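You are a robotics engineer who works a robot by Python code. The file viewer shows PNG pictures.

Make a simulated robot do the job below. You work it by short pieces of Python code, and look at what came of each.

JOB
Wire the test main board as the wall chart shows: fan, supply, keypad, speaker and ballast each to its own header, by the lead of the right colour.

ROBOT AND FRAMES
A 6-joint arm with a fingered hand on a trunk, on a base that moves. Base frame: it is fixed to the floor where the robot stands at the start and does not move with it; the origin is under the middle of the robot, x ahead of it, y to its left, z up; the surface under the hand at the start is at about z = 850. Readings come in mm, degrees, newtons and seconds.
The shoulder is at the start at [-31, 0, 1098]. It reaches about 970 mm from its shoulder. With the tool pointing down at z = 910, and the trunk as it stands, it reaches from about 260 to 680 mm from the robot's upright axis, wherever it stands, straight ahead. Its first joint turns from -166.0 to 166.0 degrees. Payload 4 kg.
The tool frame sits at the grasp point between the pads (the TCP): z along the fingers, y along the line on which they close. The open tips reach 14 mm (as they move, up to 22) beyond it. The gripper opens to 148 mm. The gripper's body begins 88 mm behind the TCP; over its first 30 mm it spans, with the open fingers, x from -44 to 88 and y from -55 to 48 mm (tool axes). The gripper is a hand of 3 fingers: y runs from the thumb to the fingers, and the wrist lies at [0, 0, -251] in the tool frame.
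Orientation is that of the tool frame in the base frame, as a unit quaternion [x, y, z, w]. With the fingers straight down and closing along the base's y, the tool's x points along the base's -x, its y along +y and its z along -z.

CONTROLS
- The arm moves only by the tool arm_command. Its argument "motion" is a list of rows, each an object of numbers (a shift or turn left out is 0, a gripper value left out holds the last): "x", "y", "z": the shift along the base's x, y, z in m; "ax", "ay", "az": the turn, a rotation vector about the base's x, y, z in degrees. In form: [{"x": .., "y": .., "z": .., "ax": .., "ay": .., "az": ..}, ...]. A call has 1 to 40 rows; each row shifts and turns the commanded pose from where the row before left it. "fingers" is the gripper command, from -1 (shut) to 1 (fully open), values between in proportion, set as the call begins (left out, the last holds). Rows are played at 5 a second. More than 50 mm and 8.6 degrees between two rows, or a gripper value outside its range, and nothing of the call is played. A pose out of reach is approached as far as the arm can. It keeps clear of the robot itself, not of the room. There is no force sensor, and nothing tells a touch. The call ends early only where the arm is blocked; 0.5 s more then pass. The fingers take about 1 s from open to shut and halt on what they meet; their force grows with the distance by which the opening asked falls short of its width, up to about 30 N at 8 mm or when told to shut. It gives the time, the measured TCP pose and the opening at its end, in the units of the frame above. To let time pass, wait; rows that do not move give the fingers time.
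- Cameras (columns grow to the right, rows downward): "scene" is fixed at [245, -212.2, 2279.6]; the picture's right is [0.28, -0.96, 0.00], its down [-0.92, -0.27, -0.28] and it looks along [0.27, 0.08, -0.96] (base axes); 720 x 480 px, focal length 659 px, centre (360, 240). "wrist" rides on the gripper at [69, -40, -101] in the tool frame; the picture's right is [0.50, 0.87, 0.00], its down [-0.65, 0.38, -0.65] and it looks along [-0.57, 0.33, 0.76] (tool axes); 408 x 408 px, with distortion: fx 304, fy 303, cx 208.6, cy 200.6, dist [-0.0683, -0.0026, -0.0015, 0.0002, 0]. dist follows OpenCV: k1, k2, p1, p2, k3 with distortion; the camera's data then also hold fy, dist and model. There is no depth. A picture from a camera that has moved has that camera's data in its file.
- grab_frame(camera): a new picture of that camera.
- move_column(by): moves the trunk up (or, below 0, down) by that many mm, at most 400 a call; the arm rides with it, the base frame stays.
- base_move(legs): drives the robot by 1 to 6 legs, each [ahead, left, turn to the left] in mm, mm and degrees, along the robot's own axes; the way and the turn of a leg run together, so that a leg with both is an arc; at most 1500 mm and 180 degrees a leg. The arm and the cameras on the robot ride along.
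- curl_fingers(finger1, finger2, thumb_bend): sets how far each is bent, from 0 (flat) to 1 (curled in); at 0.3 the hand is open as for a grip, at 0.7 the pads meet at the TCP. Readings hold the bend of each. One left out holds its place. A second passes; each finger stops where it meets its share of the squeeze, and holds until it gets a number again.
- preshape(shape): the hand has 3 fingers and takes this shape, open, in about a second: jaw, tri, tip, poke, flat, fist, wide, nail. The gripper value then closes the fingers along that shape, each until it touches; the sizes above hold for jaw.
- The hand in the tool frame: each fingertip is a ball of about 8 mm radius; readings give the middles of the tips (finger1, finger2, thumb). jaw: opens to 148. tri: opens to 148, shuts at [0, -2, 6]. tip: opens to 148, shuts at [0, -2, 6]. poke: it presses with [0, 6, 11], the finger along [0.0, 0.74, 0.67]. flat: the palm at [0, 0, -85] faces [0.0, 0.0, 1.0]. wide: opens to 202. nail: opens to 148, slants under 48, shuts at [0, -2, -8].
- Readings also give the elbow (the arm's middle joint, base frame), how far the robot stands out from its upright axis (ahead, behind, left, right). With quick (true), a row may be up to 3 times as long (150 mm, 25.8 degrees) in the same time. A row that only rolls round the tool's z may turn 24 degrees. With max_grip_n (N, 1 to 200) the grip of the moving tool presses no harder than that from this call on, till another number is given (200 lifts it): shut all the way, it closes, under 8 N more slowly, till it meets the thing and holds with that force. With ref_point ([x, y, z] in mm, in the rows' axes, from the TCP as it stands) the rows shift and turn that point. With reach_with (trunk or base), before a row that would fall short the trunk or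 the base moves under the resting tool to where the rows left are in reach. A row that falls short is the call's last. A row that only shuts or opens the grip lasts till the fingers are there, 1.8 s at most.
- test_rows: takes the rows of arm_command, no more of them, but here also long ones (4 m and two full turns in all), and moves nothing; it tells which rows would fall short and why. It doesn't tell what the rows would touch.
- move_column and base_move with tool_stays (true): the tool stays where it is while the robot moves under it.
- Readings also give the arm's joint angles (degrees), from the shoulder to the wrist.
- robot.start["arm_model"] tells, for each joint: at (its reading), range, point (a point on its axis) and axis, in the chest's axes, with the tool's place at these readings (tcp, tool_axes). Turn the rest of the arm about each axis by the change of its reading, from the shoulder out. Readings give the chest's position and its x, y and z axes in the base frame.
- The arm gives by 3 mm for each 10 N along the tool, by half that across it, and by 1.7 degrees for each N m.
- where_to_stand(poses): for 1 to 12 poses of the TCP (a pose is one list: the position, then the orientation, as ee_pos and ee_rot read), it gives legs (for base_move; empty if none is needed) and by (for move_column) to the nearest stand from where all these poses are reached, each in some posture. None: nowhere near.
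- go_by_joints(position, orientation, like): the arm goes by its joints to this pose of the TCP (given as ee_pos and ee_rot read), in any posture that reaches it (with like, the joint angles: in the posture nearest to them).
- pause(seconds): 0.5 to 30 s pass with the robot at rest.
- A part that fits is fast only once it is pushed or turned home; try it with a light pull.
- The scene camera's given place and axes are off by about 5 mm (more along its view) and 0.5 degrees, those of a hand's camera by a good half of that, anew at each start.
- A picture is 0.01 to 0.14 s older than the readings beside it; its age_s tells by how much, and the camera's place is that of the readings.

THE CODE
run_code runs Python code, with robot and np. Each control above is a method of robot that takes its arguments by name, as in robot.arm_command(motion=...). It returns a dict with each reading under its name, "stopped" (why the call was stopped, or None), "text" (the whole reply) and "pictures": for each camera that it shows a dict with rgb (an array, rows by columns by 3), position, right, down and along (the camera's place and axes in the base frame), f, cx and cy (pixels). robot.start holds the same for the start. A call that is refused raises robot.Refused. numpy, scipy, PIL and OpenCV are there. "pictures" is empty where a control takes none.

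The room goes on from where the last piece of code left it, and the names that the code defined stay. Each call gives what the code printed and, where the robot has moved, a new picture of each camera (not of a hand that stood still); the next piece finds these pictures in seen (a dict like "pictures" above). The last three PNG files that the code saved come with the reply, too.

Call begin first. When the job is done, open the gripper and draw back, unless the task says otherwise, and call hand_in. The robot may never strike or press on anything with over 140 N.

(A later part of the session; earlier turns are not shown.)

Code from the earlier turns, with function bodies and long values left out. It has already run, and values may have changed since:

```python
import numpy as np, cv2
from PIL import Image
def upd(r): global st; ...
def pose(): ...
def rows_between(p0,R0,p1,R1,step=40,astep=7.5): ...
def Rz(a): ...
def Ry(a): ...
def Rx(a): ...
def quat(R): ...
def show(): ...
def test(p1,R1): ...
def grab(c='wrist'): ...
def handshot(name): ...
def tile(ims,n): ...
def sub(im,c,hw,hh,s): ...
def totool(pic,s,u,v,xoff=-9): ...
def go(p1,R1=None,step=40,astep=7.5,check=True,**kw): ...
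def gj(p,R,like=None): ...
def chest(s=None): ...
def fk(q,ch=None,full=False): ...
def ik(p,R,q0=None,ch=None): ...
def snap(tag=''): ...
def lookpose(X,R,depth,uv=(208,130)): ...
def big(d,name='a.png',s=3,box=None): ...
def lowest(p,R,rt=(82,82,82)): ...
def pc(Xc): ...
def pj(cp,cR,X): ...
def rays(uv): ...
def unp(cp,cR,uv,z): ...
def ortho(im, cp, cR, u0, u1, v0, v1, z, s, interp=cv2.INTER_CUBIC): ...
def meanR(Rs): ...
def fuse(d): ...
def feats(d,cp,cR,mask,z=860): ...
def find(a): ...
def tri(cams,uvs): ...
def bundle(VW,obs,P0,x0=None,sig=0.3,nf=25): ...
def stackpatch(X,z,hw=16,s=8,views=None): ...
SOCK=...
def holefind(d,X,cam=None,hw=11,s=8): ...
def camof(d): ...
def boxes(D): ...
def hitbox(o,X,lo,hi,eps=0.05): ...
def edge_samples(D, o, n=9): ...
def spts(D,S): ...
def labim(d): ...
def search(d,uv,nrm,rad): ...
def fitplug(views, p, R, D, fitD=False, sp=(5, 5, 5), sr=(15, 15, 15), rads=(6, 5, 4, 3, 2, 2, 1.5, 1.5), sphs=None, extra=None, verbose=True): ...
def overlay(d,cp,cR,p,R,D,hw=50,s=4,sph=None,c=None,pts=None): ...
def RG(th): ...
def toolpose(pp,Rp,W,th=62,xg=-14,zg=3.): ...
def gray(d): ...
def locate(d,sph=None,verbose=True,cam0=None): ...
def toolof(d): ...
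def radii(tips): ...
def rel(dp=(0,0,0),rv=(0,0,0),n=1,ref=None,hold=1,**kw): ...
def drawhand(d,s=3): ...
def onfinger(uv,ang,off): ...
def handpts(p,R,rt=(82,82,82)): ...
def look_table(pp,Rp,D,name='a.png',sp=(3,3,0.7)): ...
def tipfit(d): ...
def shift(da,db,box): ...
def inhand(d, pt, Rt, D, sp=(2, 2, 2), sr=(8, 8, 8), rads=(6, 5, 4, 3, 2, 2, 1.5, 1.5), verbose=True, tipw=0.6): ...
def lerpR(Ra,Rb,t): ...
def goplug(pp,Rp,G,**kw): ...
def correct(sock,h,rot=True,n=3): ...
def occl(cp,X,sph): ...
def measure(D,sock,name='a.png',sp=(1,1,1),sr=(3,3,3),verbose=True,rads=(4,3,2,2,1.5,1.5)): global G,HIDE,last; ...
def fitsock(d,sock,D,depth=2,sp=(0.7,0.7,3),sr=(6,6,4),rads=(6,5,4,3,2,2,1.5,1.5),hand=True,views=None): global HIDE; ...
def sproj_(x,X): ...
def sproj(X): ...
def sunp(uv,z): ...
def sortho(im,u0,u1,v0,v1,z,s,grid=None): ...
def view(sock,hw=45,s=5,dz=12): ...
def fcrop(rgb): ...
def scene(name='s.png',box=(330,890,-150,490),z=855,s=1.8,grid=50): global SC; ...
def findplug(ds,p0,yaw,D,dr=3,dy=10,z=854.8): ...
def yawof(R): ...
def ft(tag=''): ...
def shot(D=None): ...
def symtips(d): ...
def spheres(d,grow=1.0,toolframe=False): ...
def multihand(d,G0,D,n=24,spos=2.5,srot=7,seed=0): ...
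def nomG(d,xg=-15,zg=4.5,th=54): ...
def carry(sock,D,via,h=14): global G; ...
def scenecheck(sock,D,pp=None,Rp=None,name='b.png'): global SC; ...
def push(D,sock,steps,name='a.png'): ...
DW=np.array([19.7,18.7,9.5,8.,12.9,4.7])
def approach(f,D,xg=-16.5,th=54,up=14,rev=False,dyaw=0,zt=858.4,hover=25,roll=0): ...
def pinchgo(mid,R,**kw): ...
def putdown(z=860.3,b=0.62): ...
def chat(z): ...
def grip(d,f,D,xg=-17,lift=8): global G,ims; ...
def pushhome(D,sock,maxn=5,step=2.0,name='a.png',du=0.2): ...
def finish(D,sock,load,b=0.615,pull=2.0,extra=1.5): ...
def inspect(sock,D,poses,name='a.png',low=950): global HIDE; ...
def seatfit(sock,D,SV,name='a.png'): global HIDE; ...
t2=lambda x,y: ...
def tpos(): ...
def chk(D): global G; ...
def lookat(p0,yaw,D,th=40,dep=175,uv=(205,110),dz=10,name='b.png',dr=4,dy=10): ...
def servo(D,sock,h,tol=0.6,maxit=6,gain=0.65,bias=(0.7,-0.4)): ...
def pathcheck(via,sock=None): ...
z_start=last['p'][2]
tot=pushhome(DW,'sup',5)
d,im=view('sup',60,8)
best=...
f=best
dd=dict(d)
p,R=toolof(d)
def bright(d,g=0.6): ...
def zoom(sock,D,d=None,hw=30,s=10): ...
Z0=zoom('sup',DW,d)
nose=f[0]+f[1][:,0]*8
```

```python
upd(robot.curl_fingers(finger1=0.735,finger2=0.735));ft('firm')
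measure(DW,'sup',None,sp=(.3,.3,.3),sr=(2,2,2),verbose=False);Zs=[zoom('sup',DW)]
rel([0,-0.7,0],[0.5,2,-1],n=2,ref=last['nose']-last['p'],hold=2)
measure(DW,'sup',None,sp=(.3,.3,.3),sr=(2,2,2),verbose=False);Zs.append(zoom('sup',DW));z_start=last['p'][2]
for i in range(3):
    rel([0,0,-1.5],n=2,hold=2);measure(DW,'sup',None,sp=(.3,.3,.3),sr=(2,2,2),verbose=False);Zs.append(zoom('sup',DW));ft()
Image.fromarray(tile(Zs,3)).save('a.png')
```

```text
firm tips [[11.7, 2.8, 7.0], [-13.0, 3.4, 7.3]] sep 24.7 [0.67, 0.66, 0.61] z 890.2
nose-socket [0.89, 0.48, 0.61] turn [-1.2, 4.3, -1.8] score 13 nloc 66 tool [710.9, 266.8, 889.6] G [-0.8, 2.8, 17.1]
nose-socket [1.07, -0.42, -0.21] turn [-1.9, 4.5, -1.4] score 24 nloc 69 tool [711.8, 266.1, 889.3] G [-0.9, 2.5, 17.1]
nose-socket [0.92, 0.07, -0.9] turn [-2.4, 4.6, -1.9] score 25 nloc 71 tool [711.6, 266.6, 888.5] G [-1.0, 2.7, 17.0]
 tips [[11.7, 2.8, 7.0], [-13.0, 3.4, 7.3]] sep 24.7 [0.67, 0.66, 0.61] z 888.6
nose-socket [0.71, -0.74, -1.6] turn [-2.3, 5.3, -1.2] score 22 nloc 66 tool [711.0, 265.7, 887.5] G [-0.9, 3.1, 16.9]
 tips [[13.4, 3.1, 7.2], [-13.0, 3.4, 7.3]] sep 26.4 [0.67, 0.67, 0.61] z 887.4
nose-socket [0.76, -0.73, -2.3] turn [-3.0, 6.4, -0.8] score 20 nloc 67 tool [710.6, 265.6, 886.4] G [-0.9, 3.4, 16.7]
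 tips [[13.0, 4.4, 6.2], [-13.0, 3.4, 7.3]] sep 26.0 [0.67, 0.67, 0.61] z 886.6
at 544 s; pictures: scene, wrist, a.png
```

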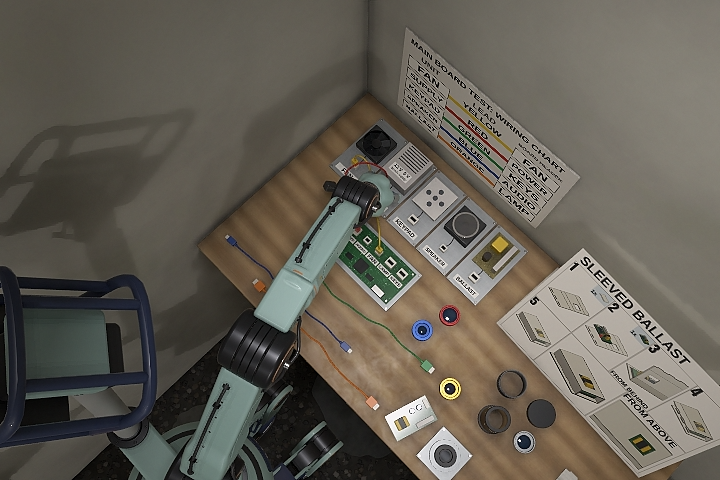

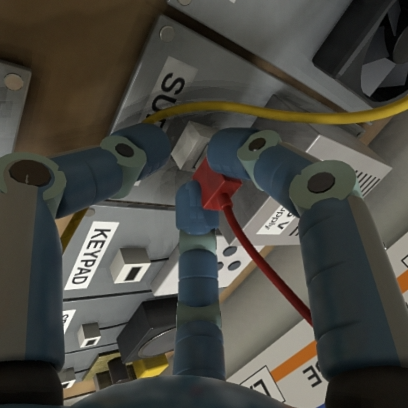

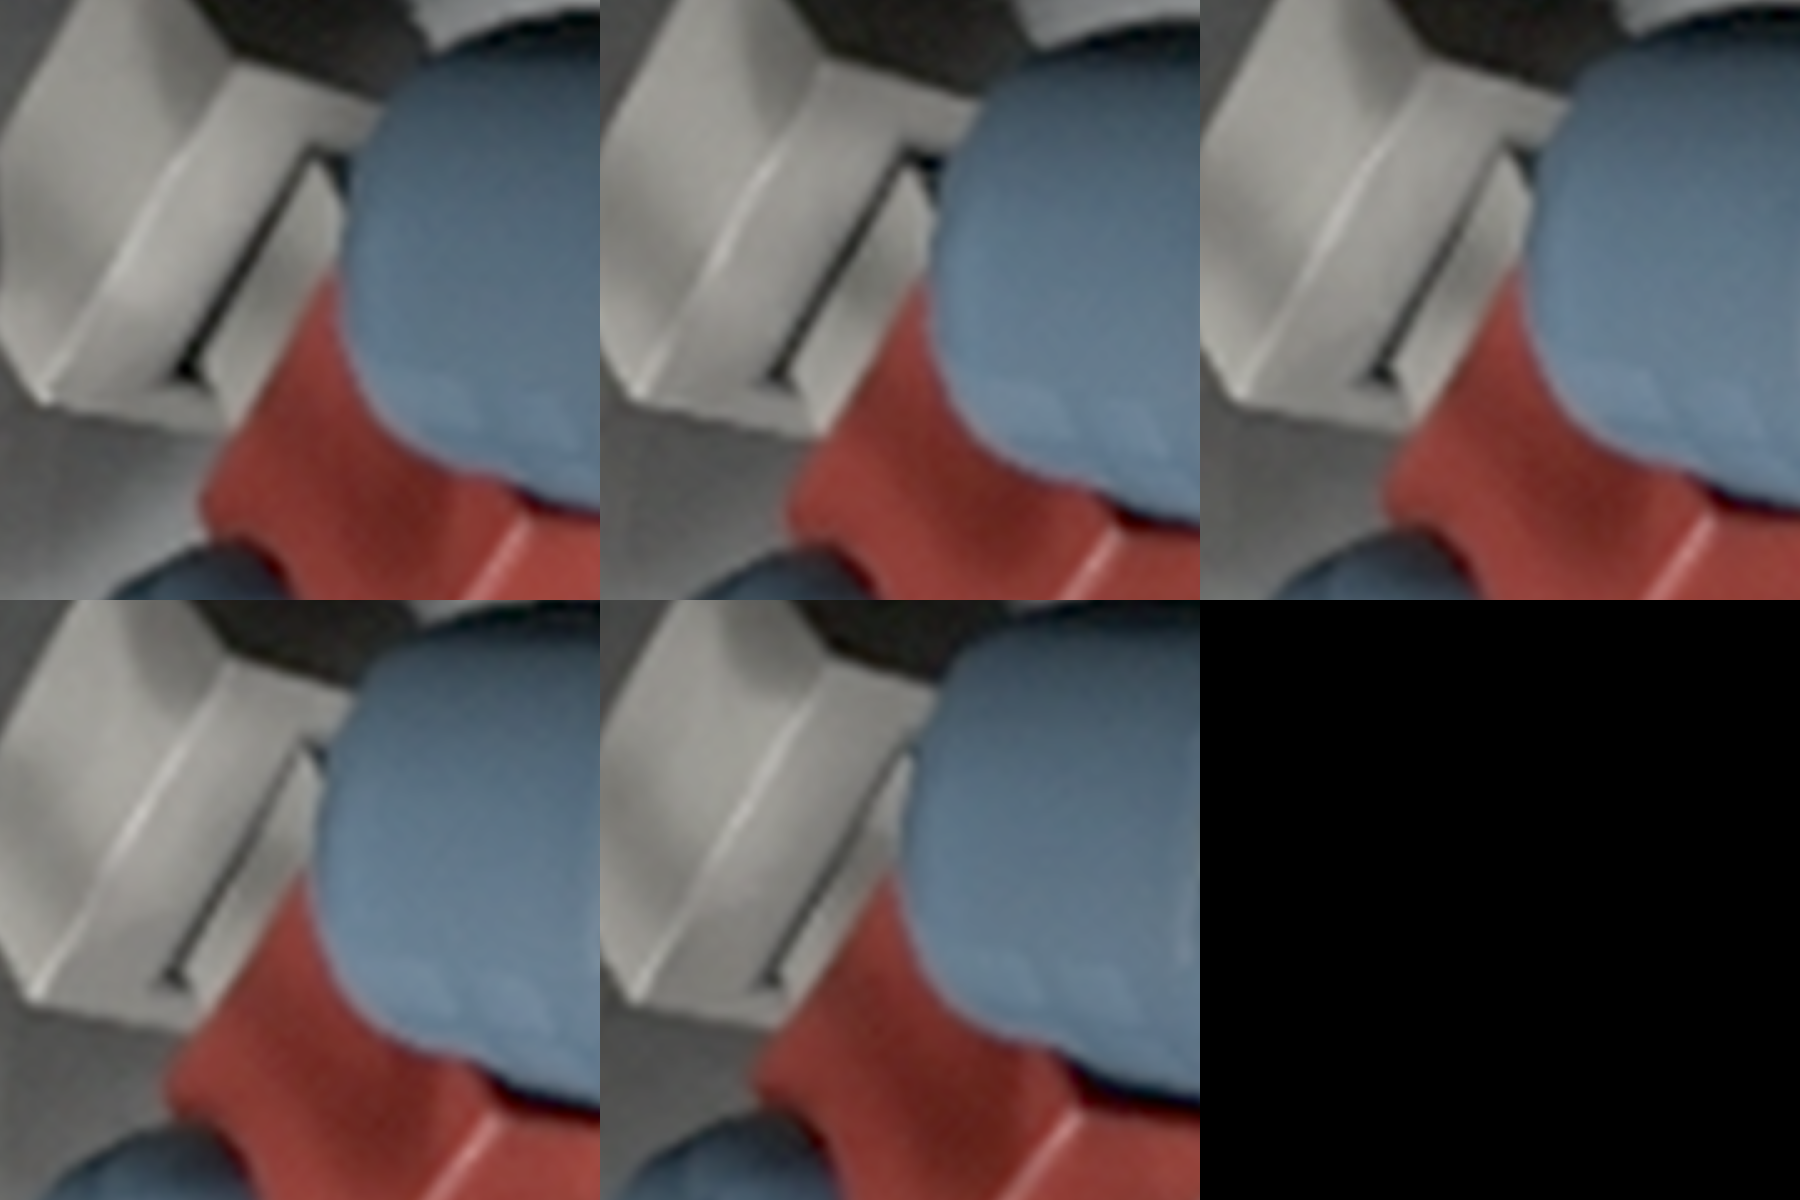

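```python
Zs=[zoom('sup',DW)]
rel([0,0,0],[-2,5,0],n=3,ref=last['nose']-last['p'],hold=2)
measure(DW,'sup',None,sp=(.4,.4,.4),sr=(3,3,3),verbose=False);Zs.append(zoom('sup',DW));ft()
for i in range(2):
    rel([0.3,0,-1.5],n=2,hold=2);measure(DW,'sup',None,sp=(.4,.4,.4),sr=(3,3,3),verbose=False);Zs.append(zoom('sup',DW));ft()
Image.fromarray(tile(Zs,4)).save('a.png');Image.fromarray(last['im']).save('b.png')
```

```text
nose-socket [1.06, -1.07, -2.68] turn [-2.4, 1.3, 0.3] score 25 nloc 62 tool [713.2, 265.8, 887.0] G [-0.9, 3.2, 16.6]
 tips [[13.0, 4.4, 6.2], [-13.3, 2.5, 6.3]] sep 26.4 [0.67, 0.67, 0.61] z 887.1
nose-socket [1.25, -0.96, -2.88] turn [-3.5, 1.2, 0.9] score 24 nloc 64 tool [713.2, 265.8, 886.7] G [-0.9, 3.3, 16.6]
 tips [[11.6, 3.5, 7.9], [-13.3, 2.5, 6.3]] sep 25.0 [0.67, 0.67, 0.61] z 886.7
nose-socket [1.51, -0.74, -3.86] turn [-6.1, 1.0, 0.6] score 28 nloc 66 tool [713.5, 265.5, 885.7] G [-0.8, 3.3, 16.6]
 tips [[11.6, 3.5, 7.9], [-13.3, 2.5, 6.3]] sep 25.0 [0.67, 0.67, 0.61] z 885.6
at 546 s; pictures: scene, wrist, b.png
```

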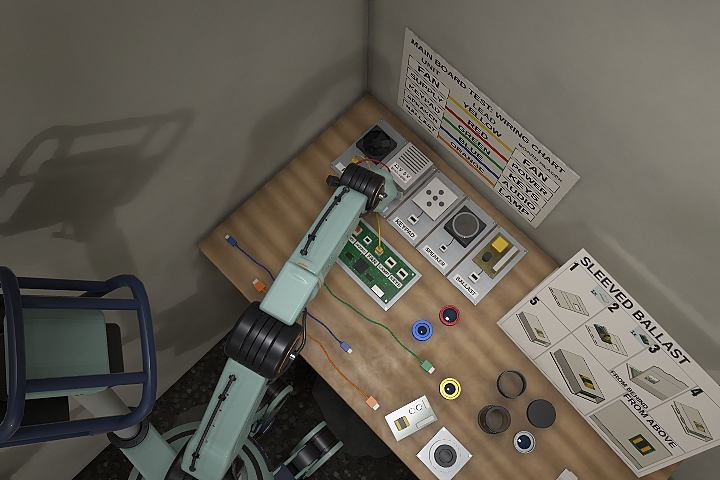

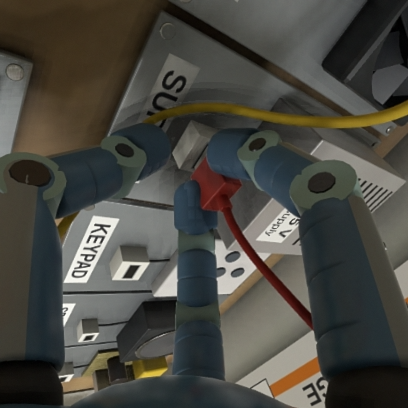

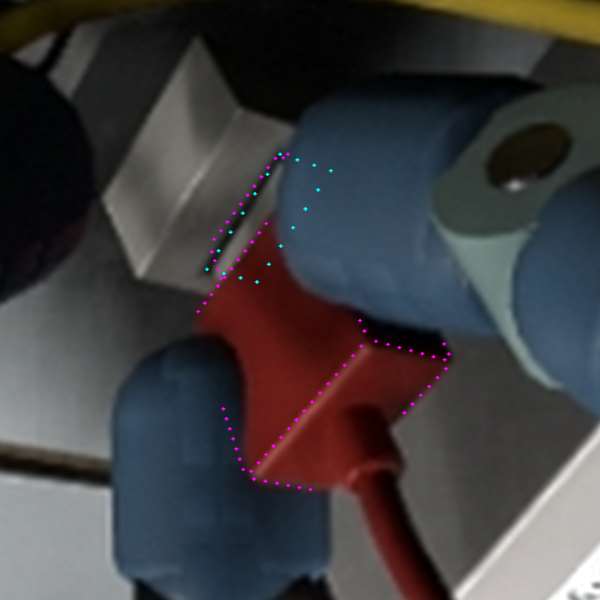

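```python
Zs=[last['raw']]
rel([0,1.2,-0.5],[-2,0,0],n=2,hold=2)
measure(DW,'sup',None,sp=(.4,.4,.4),sr=(3,3,3),verbose=False);Zs.append(last['raw']);ft()
for i in range(4):
    rel([0.2,0.2,-1.5],n=2,hold=2);measure(DW,'sup',None,sp=(.6,.6,.6),sr=(3,3,3),verbose=False);Zs.append(last['raw']);ft()
    if last['nose'][2]-SOCK['sup'][2]<-7.2 or last['score']<8 or abs(last['rv'][:2]).max()>8: break
Image.fromarray((255*(tile(Zs,3)/255.)**0.7).astype(np.uint8)).save('a.png')
```

```text
nose-socket [1.3, -0.24, -3.73] turn [-4.8, 1.3, -0.7] score 29 nloc 68 tool [713.2, 266.7, 885.7] G [-0.8, 3.5, 16.5]
 tips [[11.6, 3.5, 7.9], [-13.3, 2.5, 6.3]] sep 25.0 [0.67, 0.67, 0.61] z 886.3
nose-socket [1.15, 0.02, -3.94] turn [-5.2, 2.9, -1.6] score 29 nloc 68 tool [712.3, 267.1, 885.1] G [-1.0, 4.1, 16.3]
 tips [[11.6, 3.5, 7.9], [-14.9, 2.9, 6.9]] sep 26.5 [0.67, 0.67, 0.61] z 885.2
nose-socket [1.58, 0.08, -5.0] turn [-7.8, 5.5, -1.4] score 28 nloc 64 tool [712.3, 267.0, 883.2] G [-1.1, 4.4, 15.6]
 tips [[12.0, 4.0, 6.1], [-14.9, 2.9, 6.9]] sep 26.9 [0.68, 0.67, 0.61] z 882.7
nose-socket [1.72, 0.84, -4.94] turn [-8.3, 6.8, -1.4] score 28 nloc 64 tool [712.3, 267.2, 882.4] G [-0.7, 4.6, 14.8]
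 tips [[12.0, 4.0, 6.1], [-12.5, 2.2, 5.3]] sep 24.6 [0.68, 0.67, 0.61] z 882.9
at 550 s; pictures: scene, wrist, a.png
```

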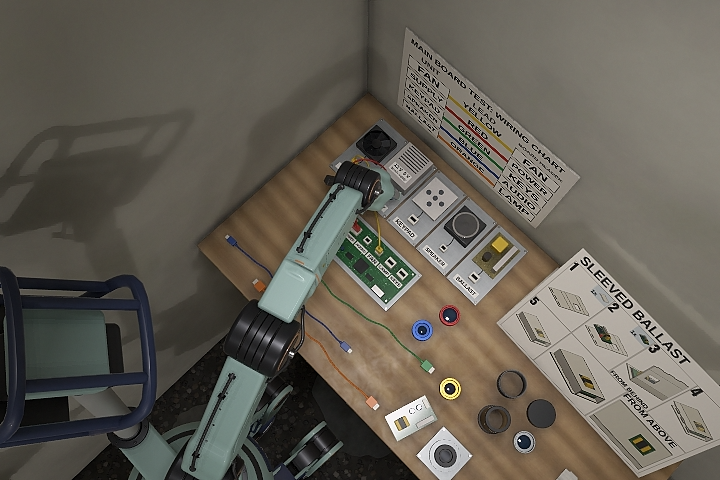

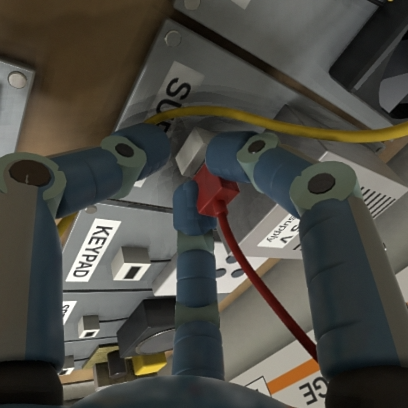

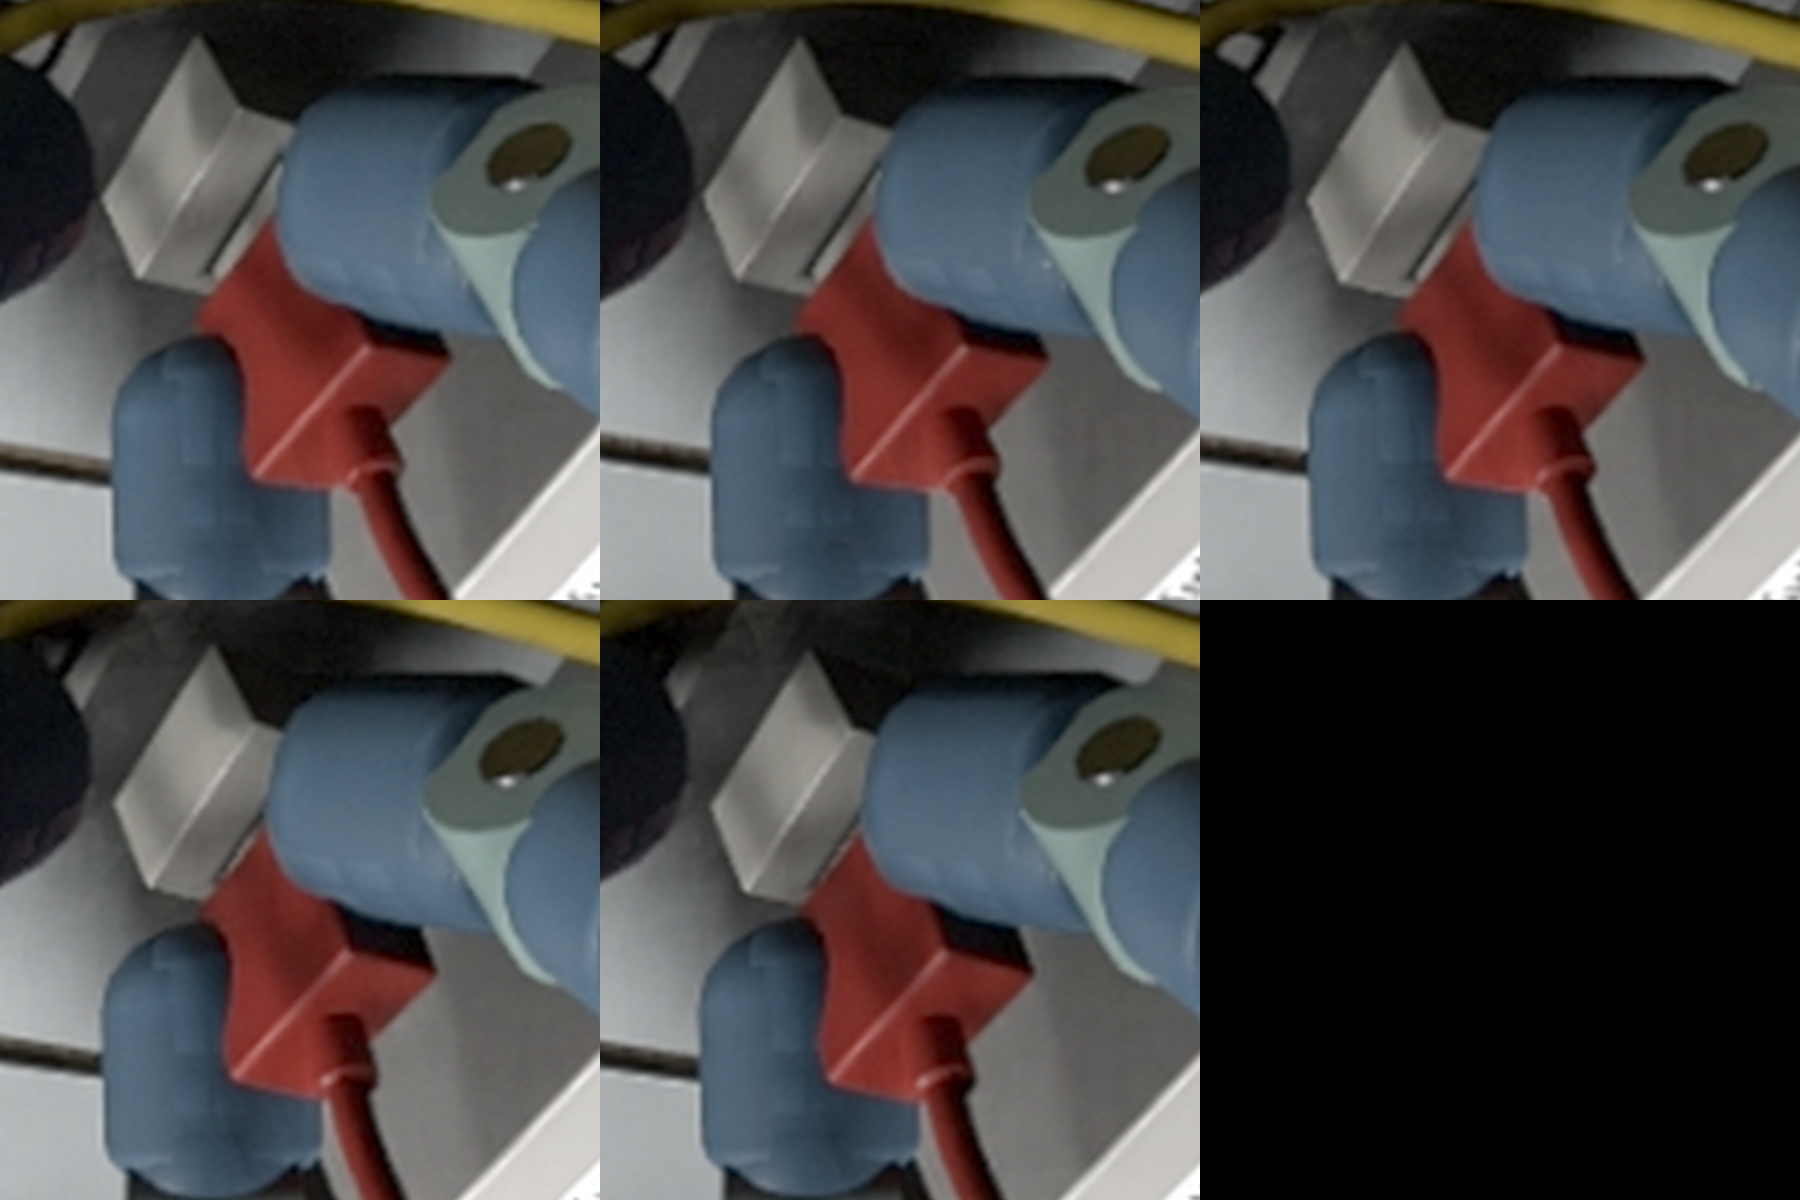

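```python
rel([0,0,4.5],n=3,hold=2);measure(DW,'sup',None,sp=(.6,.6,.6),sr=(3,3,3),verbose=False);Zs=[last['raw']];ft()
upd(robot.curl_fingers(finger1=0.60,finger2=0.60));ft('open')
d,im=view('sup',60,5);f=fitsock(d,'sup',DW,4.5);Zs+=[im,overlay(d,*camof(d),f[0],f[1],DW,60,5,spheres(d,0))]
Image.fromarray((255*(tile(Zs,3)/255.)**0.7).astype(np.uint8)).save('a.png');show()
```

```text
nose-socket [1.95, 0.77, -4.78] turn [-6.8, 7.2, -1.4] score 26 nloc 63 tool [713.3, 267.5, 883.0] G [-0.8, 3.9, 14.9]
 tips [[10.5, 3.5, 6.1], [-13.4, 2.0, 5.8]] sep 23.9 [0.68, 0.67, 0.61] z 883.4
open tips [[23.1, 12.1, 5.0], [-24.1, 11.3, 5.2]] sep 47.2 [0.6, 0.6, 0.61] z 882.5
tool [713.7, 268.0, 882.9] tips [[23.1, 12.1, 5.0], [-24.1, 11.3, 5.2]] [0.6, 0.6, 0.61]
fit: n 78 score 59.3 med 0.22 sd [0.28, 0.25, 0.4, 0.66, 0.86, 0.69]
sup nose-socket [0.23, -0.15, -3.99] lean [3.7, -0.3, 2.0] tips [[-10.4, -25.1, -5.5], [-11.3, 22.1, -5.0], [2.9, -1.8, 27.6]]
pos [713.4 267.6 882.5] x [-0.036, 0.999, 0.035] y [0.936, 0.022, 0.351] z [0.35, 0.046, -0.936] w 29.0 bend [0.6, 0.6, 0.61]
  q [-17.8, 28.0, 0.0, 69.8, -9.2, 49.9, 19.6] out [673.0, 317.0, 357.0, 260.0] elbow [ 307.   148.  1198.1]
at 552 s; pictures: scene, wrist, a.png
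```

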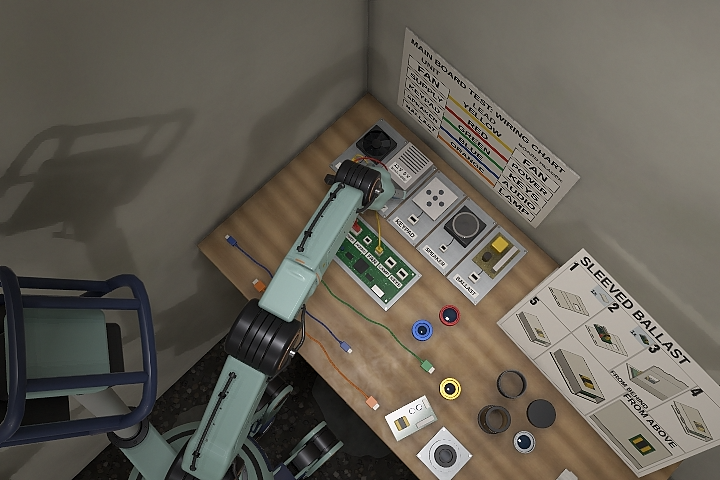

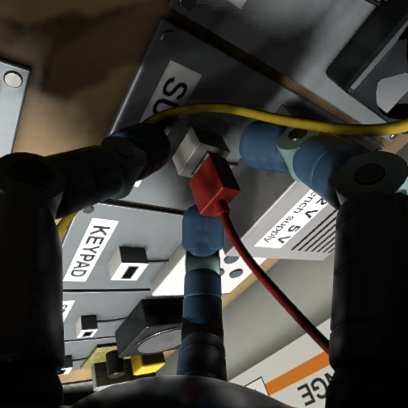

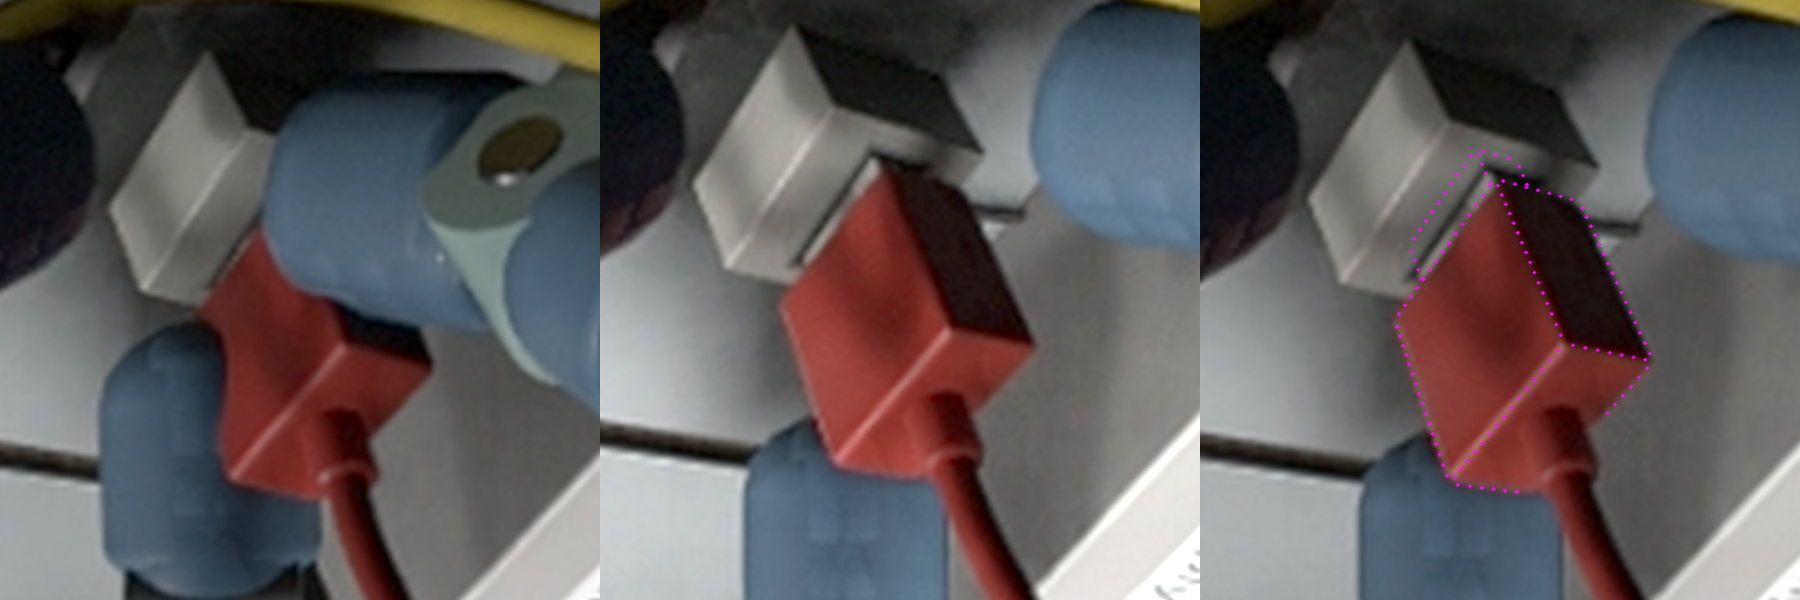

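```python
p,R=toolof(d);m=np.array([0,4.8,7.5]);want=np.array([721.3,267.2,892.6])
e=want-(p+R@m);print(e)
rel(e,[1.5,0,-1.5],n=4,hold=2)
d,im=view('sup',60,5);p,R=toolof(d);e=want-(p+R@m);print(e);Zs=[im]
if np.linalg.norm(e)>1.2:
    rel(e*0.7,n=2,hold=2);d,im=view('sup',60,5);p,R=toolof(d);print(want-(p+R@m))
upd(robot.curl_fingers(finger1=0.645,finger2=0.645));ft('touch')
d,im=view('sup',60,5);f=fitsock(d,'sup',DW,4);Zs+=[im,overlay(d,*camof(d),f[0],f[1],DW,60,5,spheres(d,0))]
Image.fromarray((255*(tile(Zs,3)/255.)**0.7).astype(np.uint8)).save('a.png')
```

```text
[ 0.5 -1.3 15. ]
tool [714.3, 266.5, 898.2] tips [[23.1, 12.1, 5.0], [-23.3, 13.1, 6.2]] [0.6, 0.6, 0.61]
[-0.1  0.3 -0.3]
touch tips [[16.1, 9.8, 5.3], [-17.5, 9.6, 6.2]] sep 33.6 [0.64, 0.64, 0.61] z 898.2
tool [714.3, 266.5, 898.1] tips [[16.1, 9.8, 5.3], [-17.5, 9.6, 6.2]] [0.64, 0.64, 0.61]
fit: n 60 score 47.1 med 0.12 sd [0.31, 0.27, 0.57, 0.9, 0.81, 0.69]
sup nose-socket [0.16, -0.05, -4.13] lean [4.8, 0.9, 1.7] tips [[-25.1, -17.9, -3.7], [-25.0, 15.7, -3.4], [-12.1, -2.7, 29.5]]
at 558 s; pictures: scene, wrist, a.png
```

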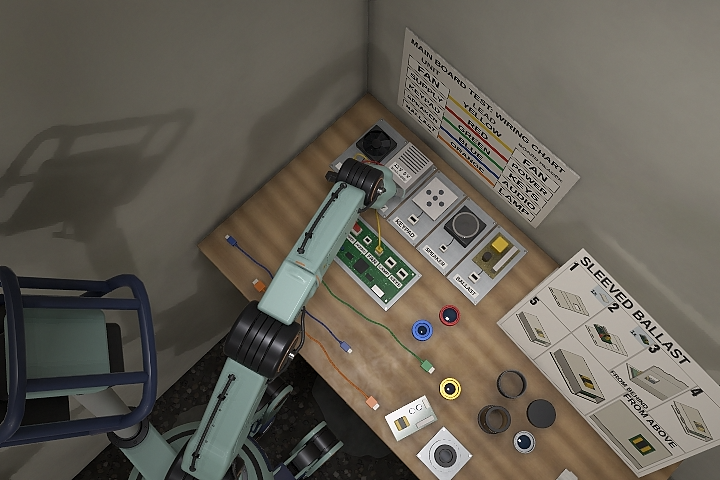

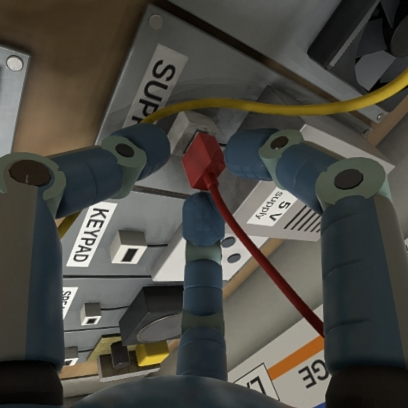

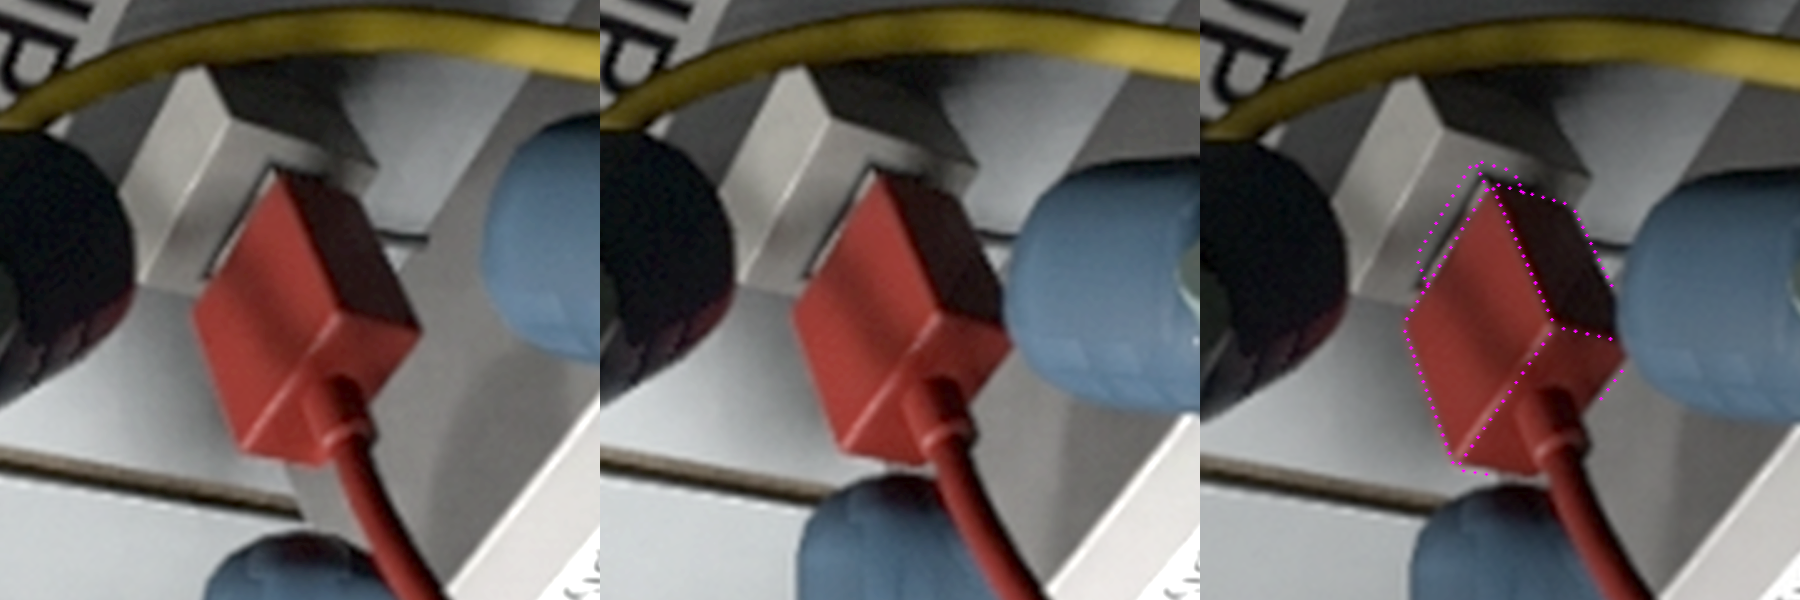

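```python
def stepview(sock,D,dep):
    d,im=view(sock,60,5);best=None
    import io,contextlib
    for dp_ in {dep,min(8,dep+2),8}:
        s=io.StringIO()
        with contextlib.redirect_stdout(s):
            try: f=fitsock(d,sock,D,dp_)
            except Exception as e: continue
        if best is None or f[3]>best[0][3]: best=(f,s.getvalue())
    f,s=best;print('  ',s.splitlines()[-1],'score',round(f[3]))
    return d,f,im,SOCK[sock][2]-(f[0]+f[1][:,0]*8)[2]
upd(robot.curl_fingers(finger1=0.70,finger2=0.70));ft('squeeze')
d,f,im,dep=stepview('sup',DW,4);Zs=[im]
for i in range(2):
    rel([0,0.3,-2],n=2,hold=2);d,f,im,dep=stepview('sup',DW,dep);Zs.append(im)
    if dep>7.3: break
Image.fromarray((255*(tile(Zs,3)/255.)**0.7).astype(np.uint8)).save('a.png')
```

```text
squeeze tips [[10.5, 4.5, 8.2], [-10.9, 5.5, 10.0]] sep 21.5 [0.67, 0.66, 0.61] z 903.1
tool [714.5, 266.2, 902.9] tips [[10.5, 4.5, 8.2], [-10.9, 5.5, 10.0]] [0.67, 0.66, 0.61]
   sup nose-socket [0.18, -0.0, -4.76] lean [-0.5, -0.7, 2.6] tips [[-27.1, -9.1, -1.0], [-24.3, 12.2, -1.9], [-18.5, -0.4, 26.9]] score 42
tool [714.5, 266.3, 899.9] tips [[10.5, 4.5, 8.2], [-10.6, 5.9, 8.2]] [0.67, 0.66, 0.61]
   sup nose-socket [0.02, -0.02, -8.94] lean [-0.6, 0.5, 2.9] tips [[-28.3, -9.2, -0.4], [-27.3, 11.9, -1.0], [-19.2, -0.6, 27.3]] score 25
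at 561 s; pictures: scene, wrist, a.png
```

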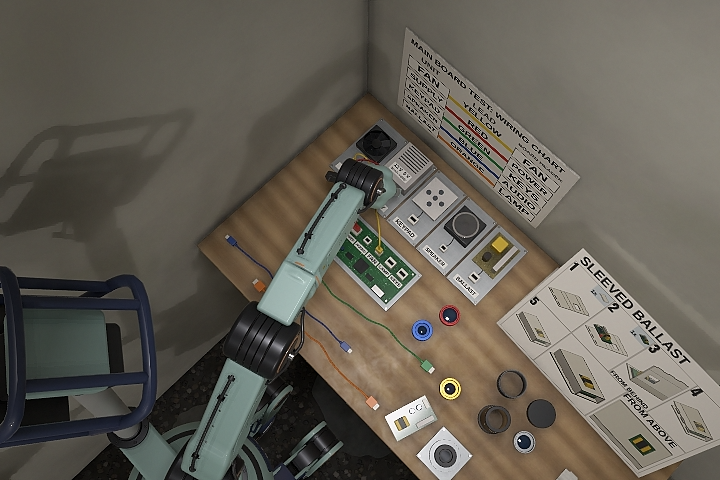

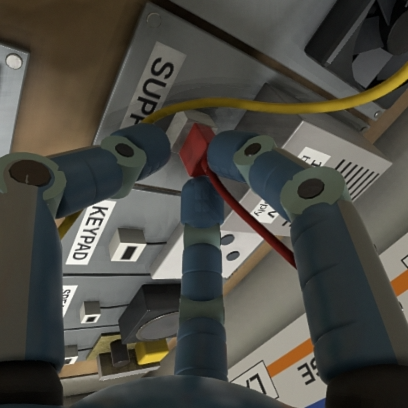

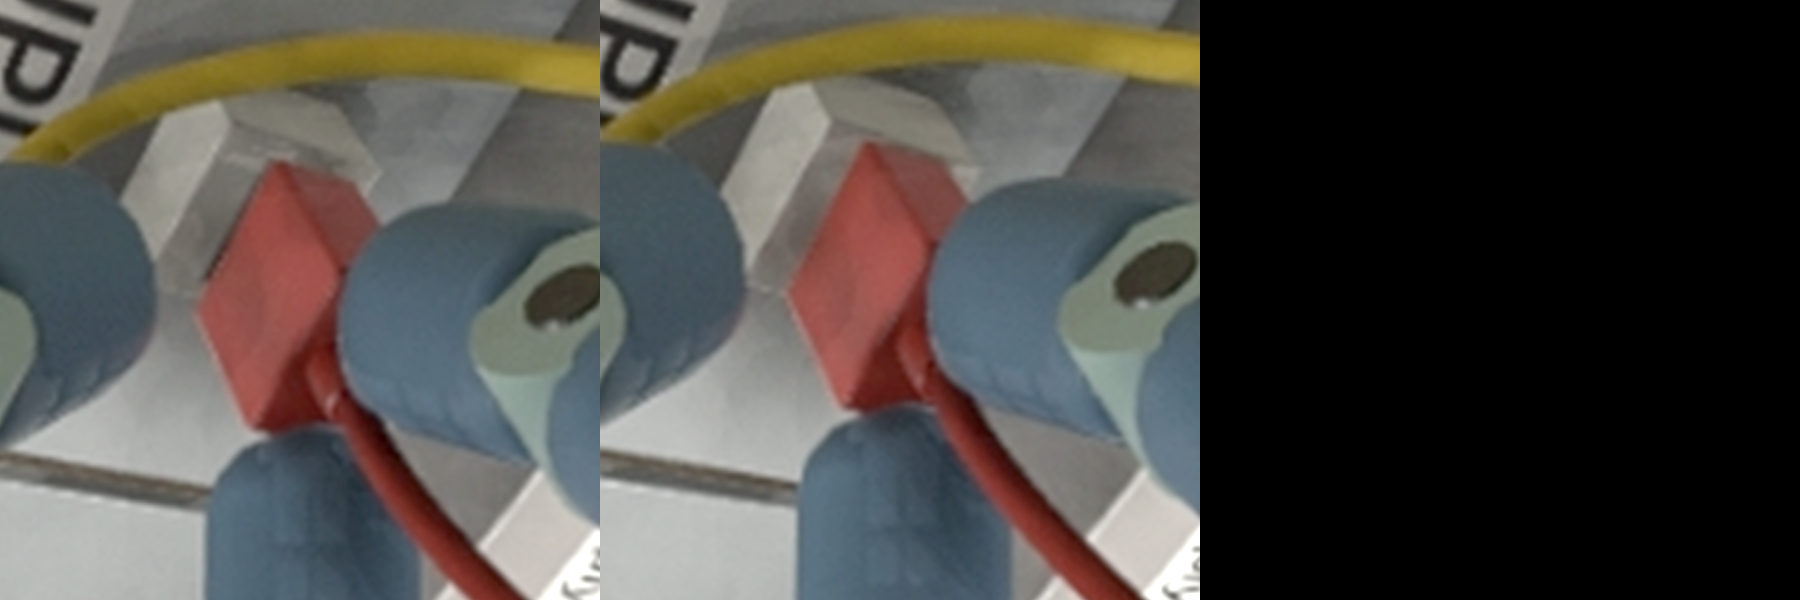

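```python
rel([0,0,-1.5],n=2,hold=2);d,f,im,dep=stepview('sup',DW,8);Zs=[im]
rel([0,0,6],n=3,hold=2)
upd(robot.curl_fingers(finger1=0.58,finger2=0.58));ft('open')
d,f,im,dep=stepview('sup',DW,8);Zs+=[im,overlay(d,*camof(d),f[0],f[1],DW,60,5,spheres(d,0))]
Image.fromarray((255*(tile(Zs,3)/255.)**0.7).astype(np.uint8)).save('a.png')
```

```text
tool [714.5, 266.2, 899.5] tips [[10.5, 4.5, 8.2], [-10.6, 5.9, 8.2]] [0.67, 0.66, 0.61]
   sup nose-socket [0.04, -0.01, -9.16] lean [0.0, 1.7, 2.7] tips [[-28.0, -9.5, 0.2], [-27.2, 11.6, -0.4], [-18.4, -0.7, 27.8]] score 23
open tips [[28.5, 15.9, 6.3], [-27.0, 15.8, 5.8]] sep 55.5 [0.57, 0.57, 0.61] z 898.2
tool [714.1, 267.1, 899.1] tips [[28.5, 15.9, 6.3], [-27.0, 15.8, 5.8]] [0.57, 0.57, 0.61]
   sup nose-socket [0.06, -0.0, -9.45] lean [0.8, 0.8, 2.7] tips [[-34.5, -28.2, -10.3], [-32.3, 27.2, -8.2], [-18.3, -1.0, 28.5]] score 39
at 564 s; pictures: scene, wrist, a.png
```

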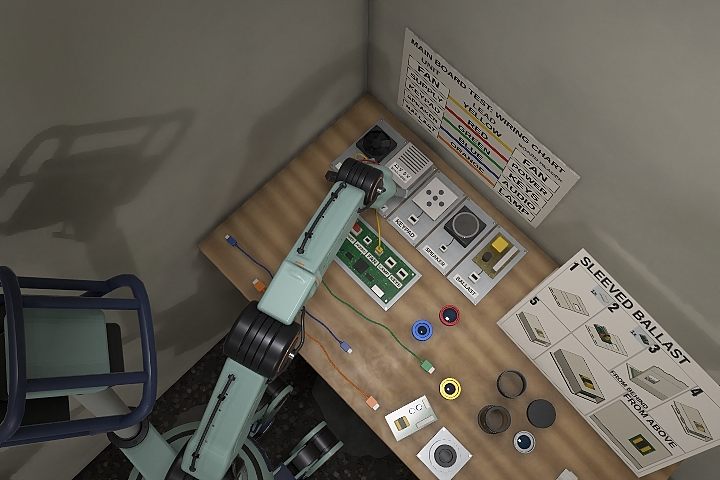

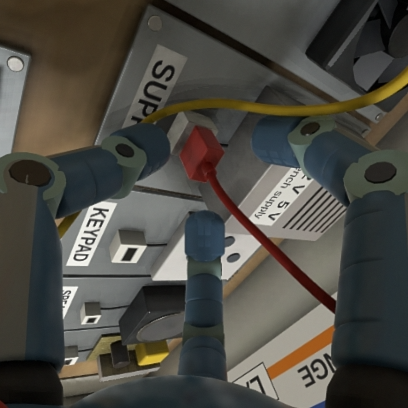

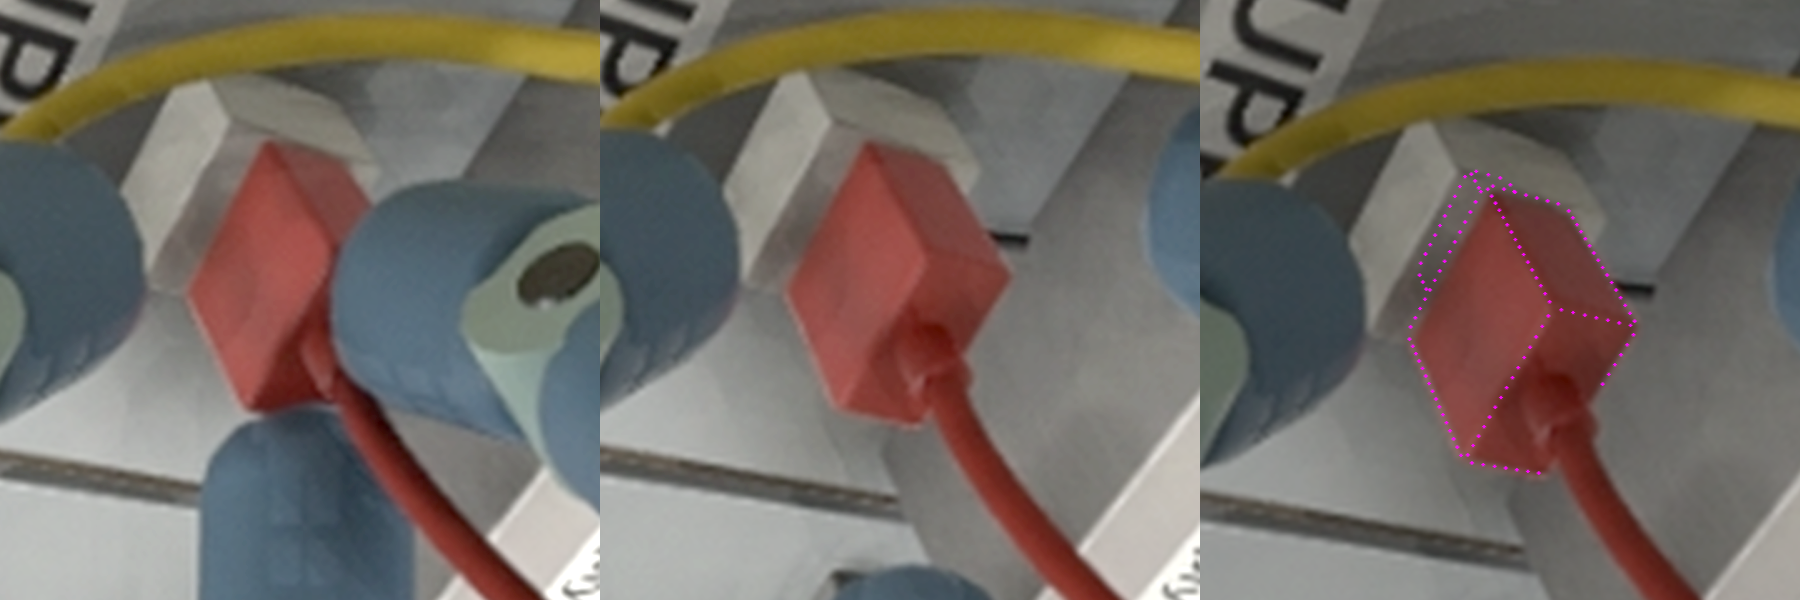

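```python
rel([-8,0,25],n=3)
upd(robot.curl_fingers(finger1=0.42,finger2=0.5));ft()
Zs=[snap()['rgb']]
rel([-14,-6,40],n=4);Zs.append(snap()['rgb'])
rel([-14,-10,40],n=4);Zs.append(snap()['rgb'])
Image.fromarray(tile(Zs,3)).save('a.png');show()
```

```text
tips [[50.7, 28.9, 6.2], [-39.3, 22.0, 7.1]] sep 90.3 [0.42, 0.5, 0.61] z 924.1
pos [ 678.8  250.2 1005.3] x [-0.013, 0.998, 0.061] y [0.935, -0.009, 0.353] z [0.353, 0.062, -0.934] w 59.4 bend [0.42, 0.5, 0.61]
  q [-17.5, 17.9, 0.0, 66.7, -6.9, 62.4, 18.4] out [648.0, 317.0, 357.0, 260.0] elbow [ 254.9  132.1 1242.6]
at 569 s; pictures: scene, wrist, a.png
```

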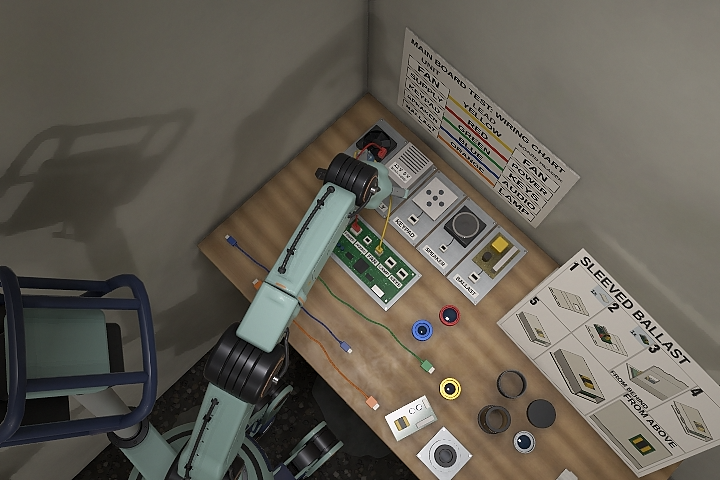

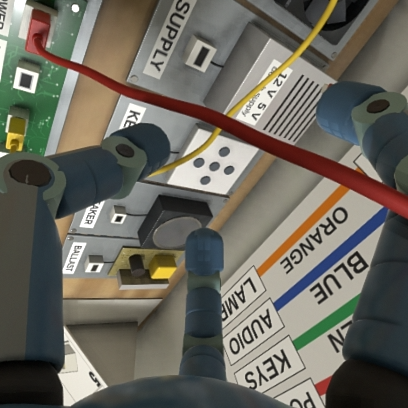

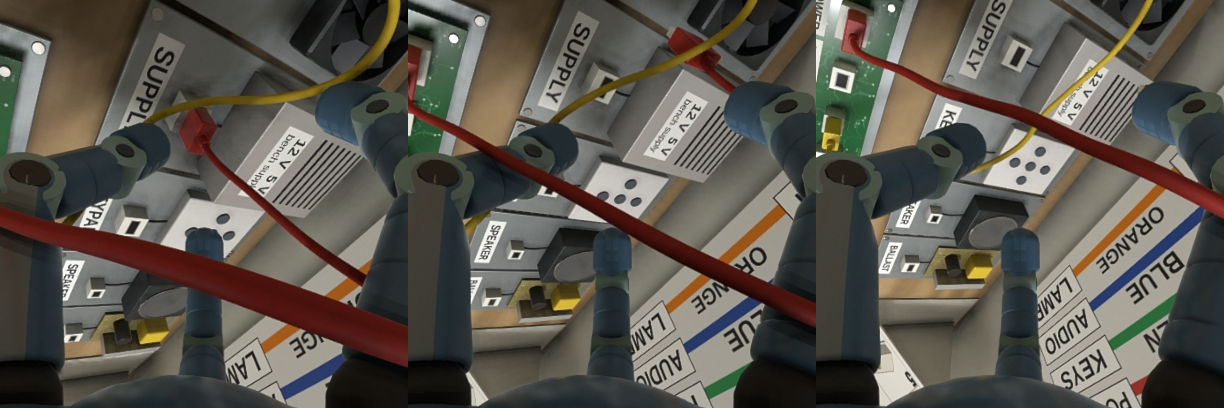

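```python
S=grab('scene')['rgb'];Image.fromarray(sub(S,(372,185),70,70,8)).save('a.png')
d=snap();Image.fromarray(cv2.resize(d['rgb'],None,fx=2.5,fy=2.5,interpolation=cv2.INTER_CUBIC)).save('b.png')
```

```text
at 571 s; pictures: a.png, b.png
```

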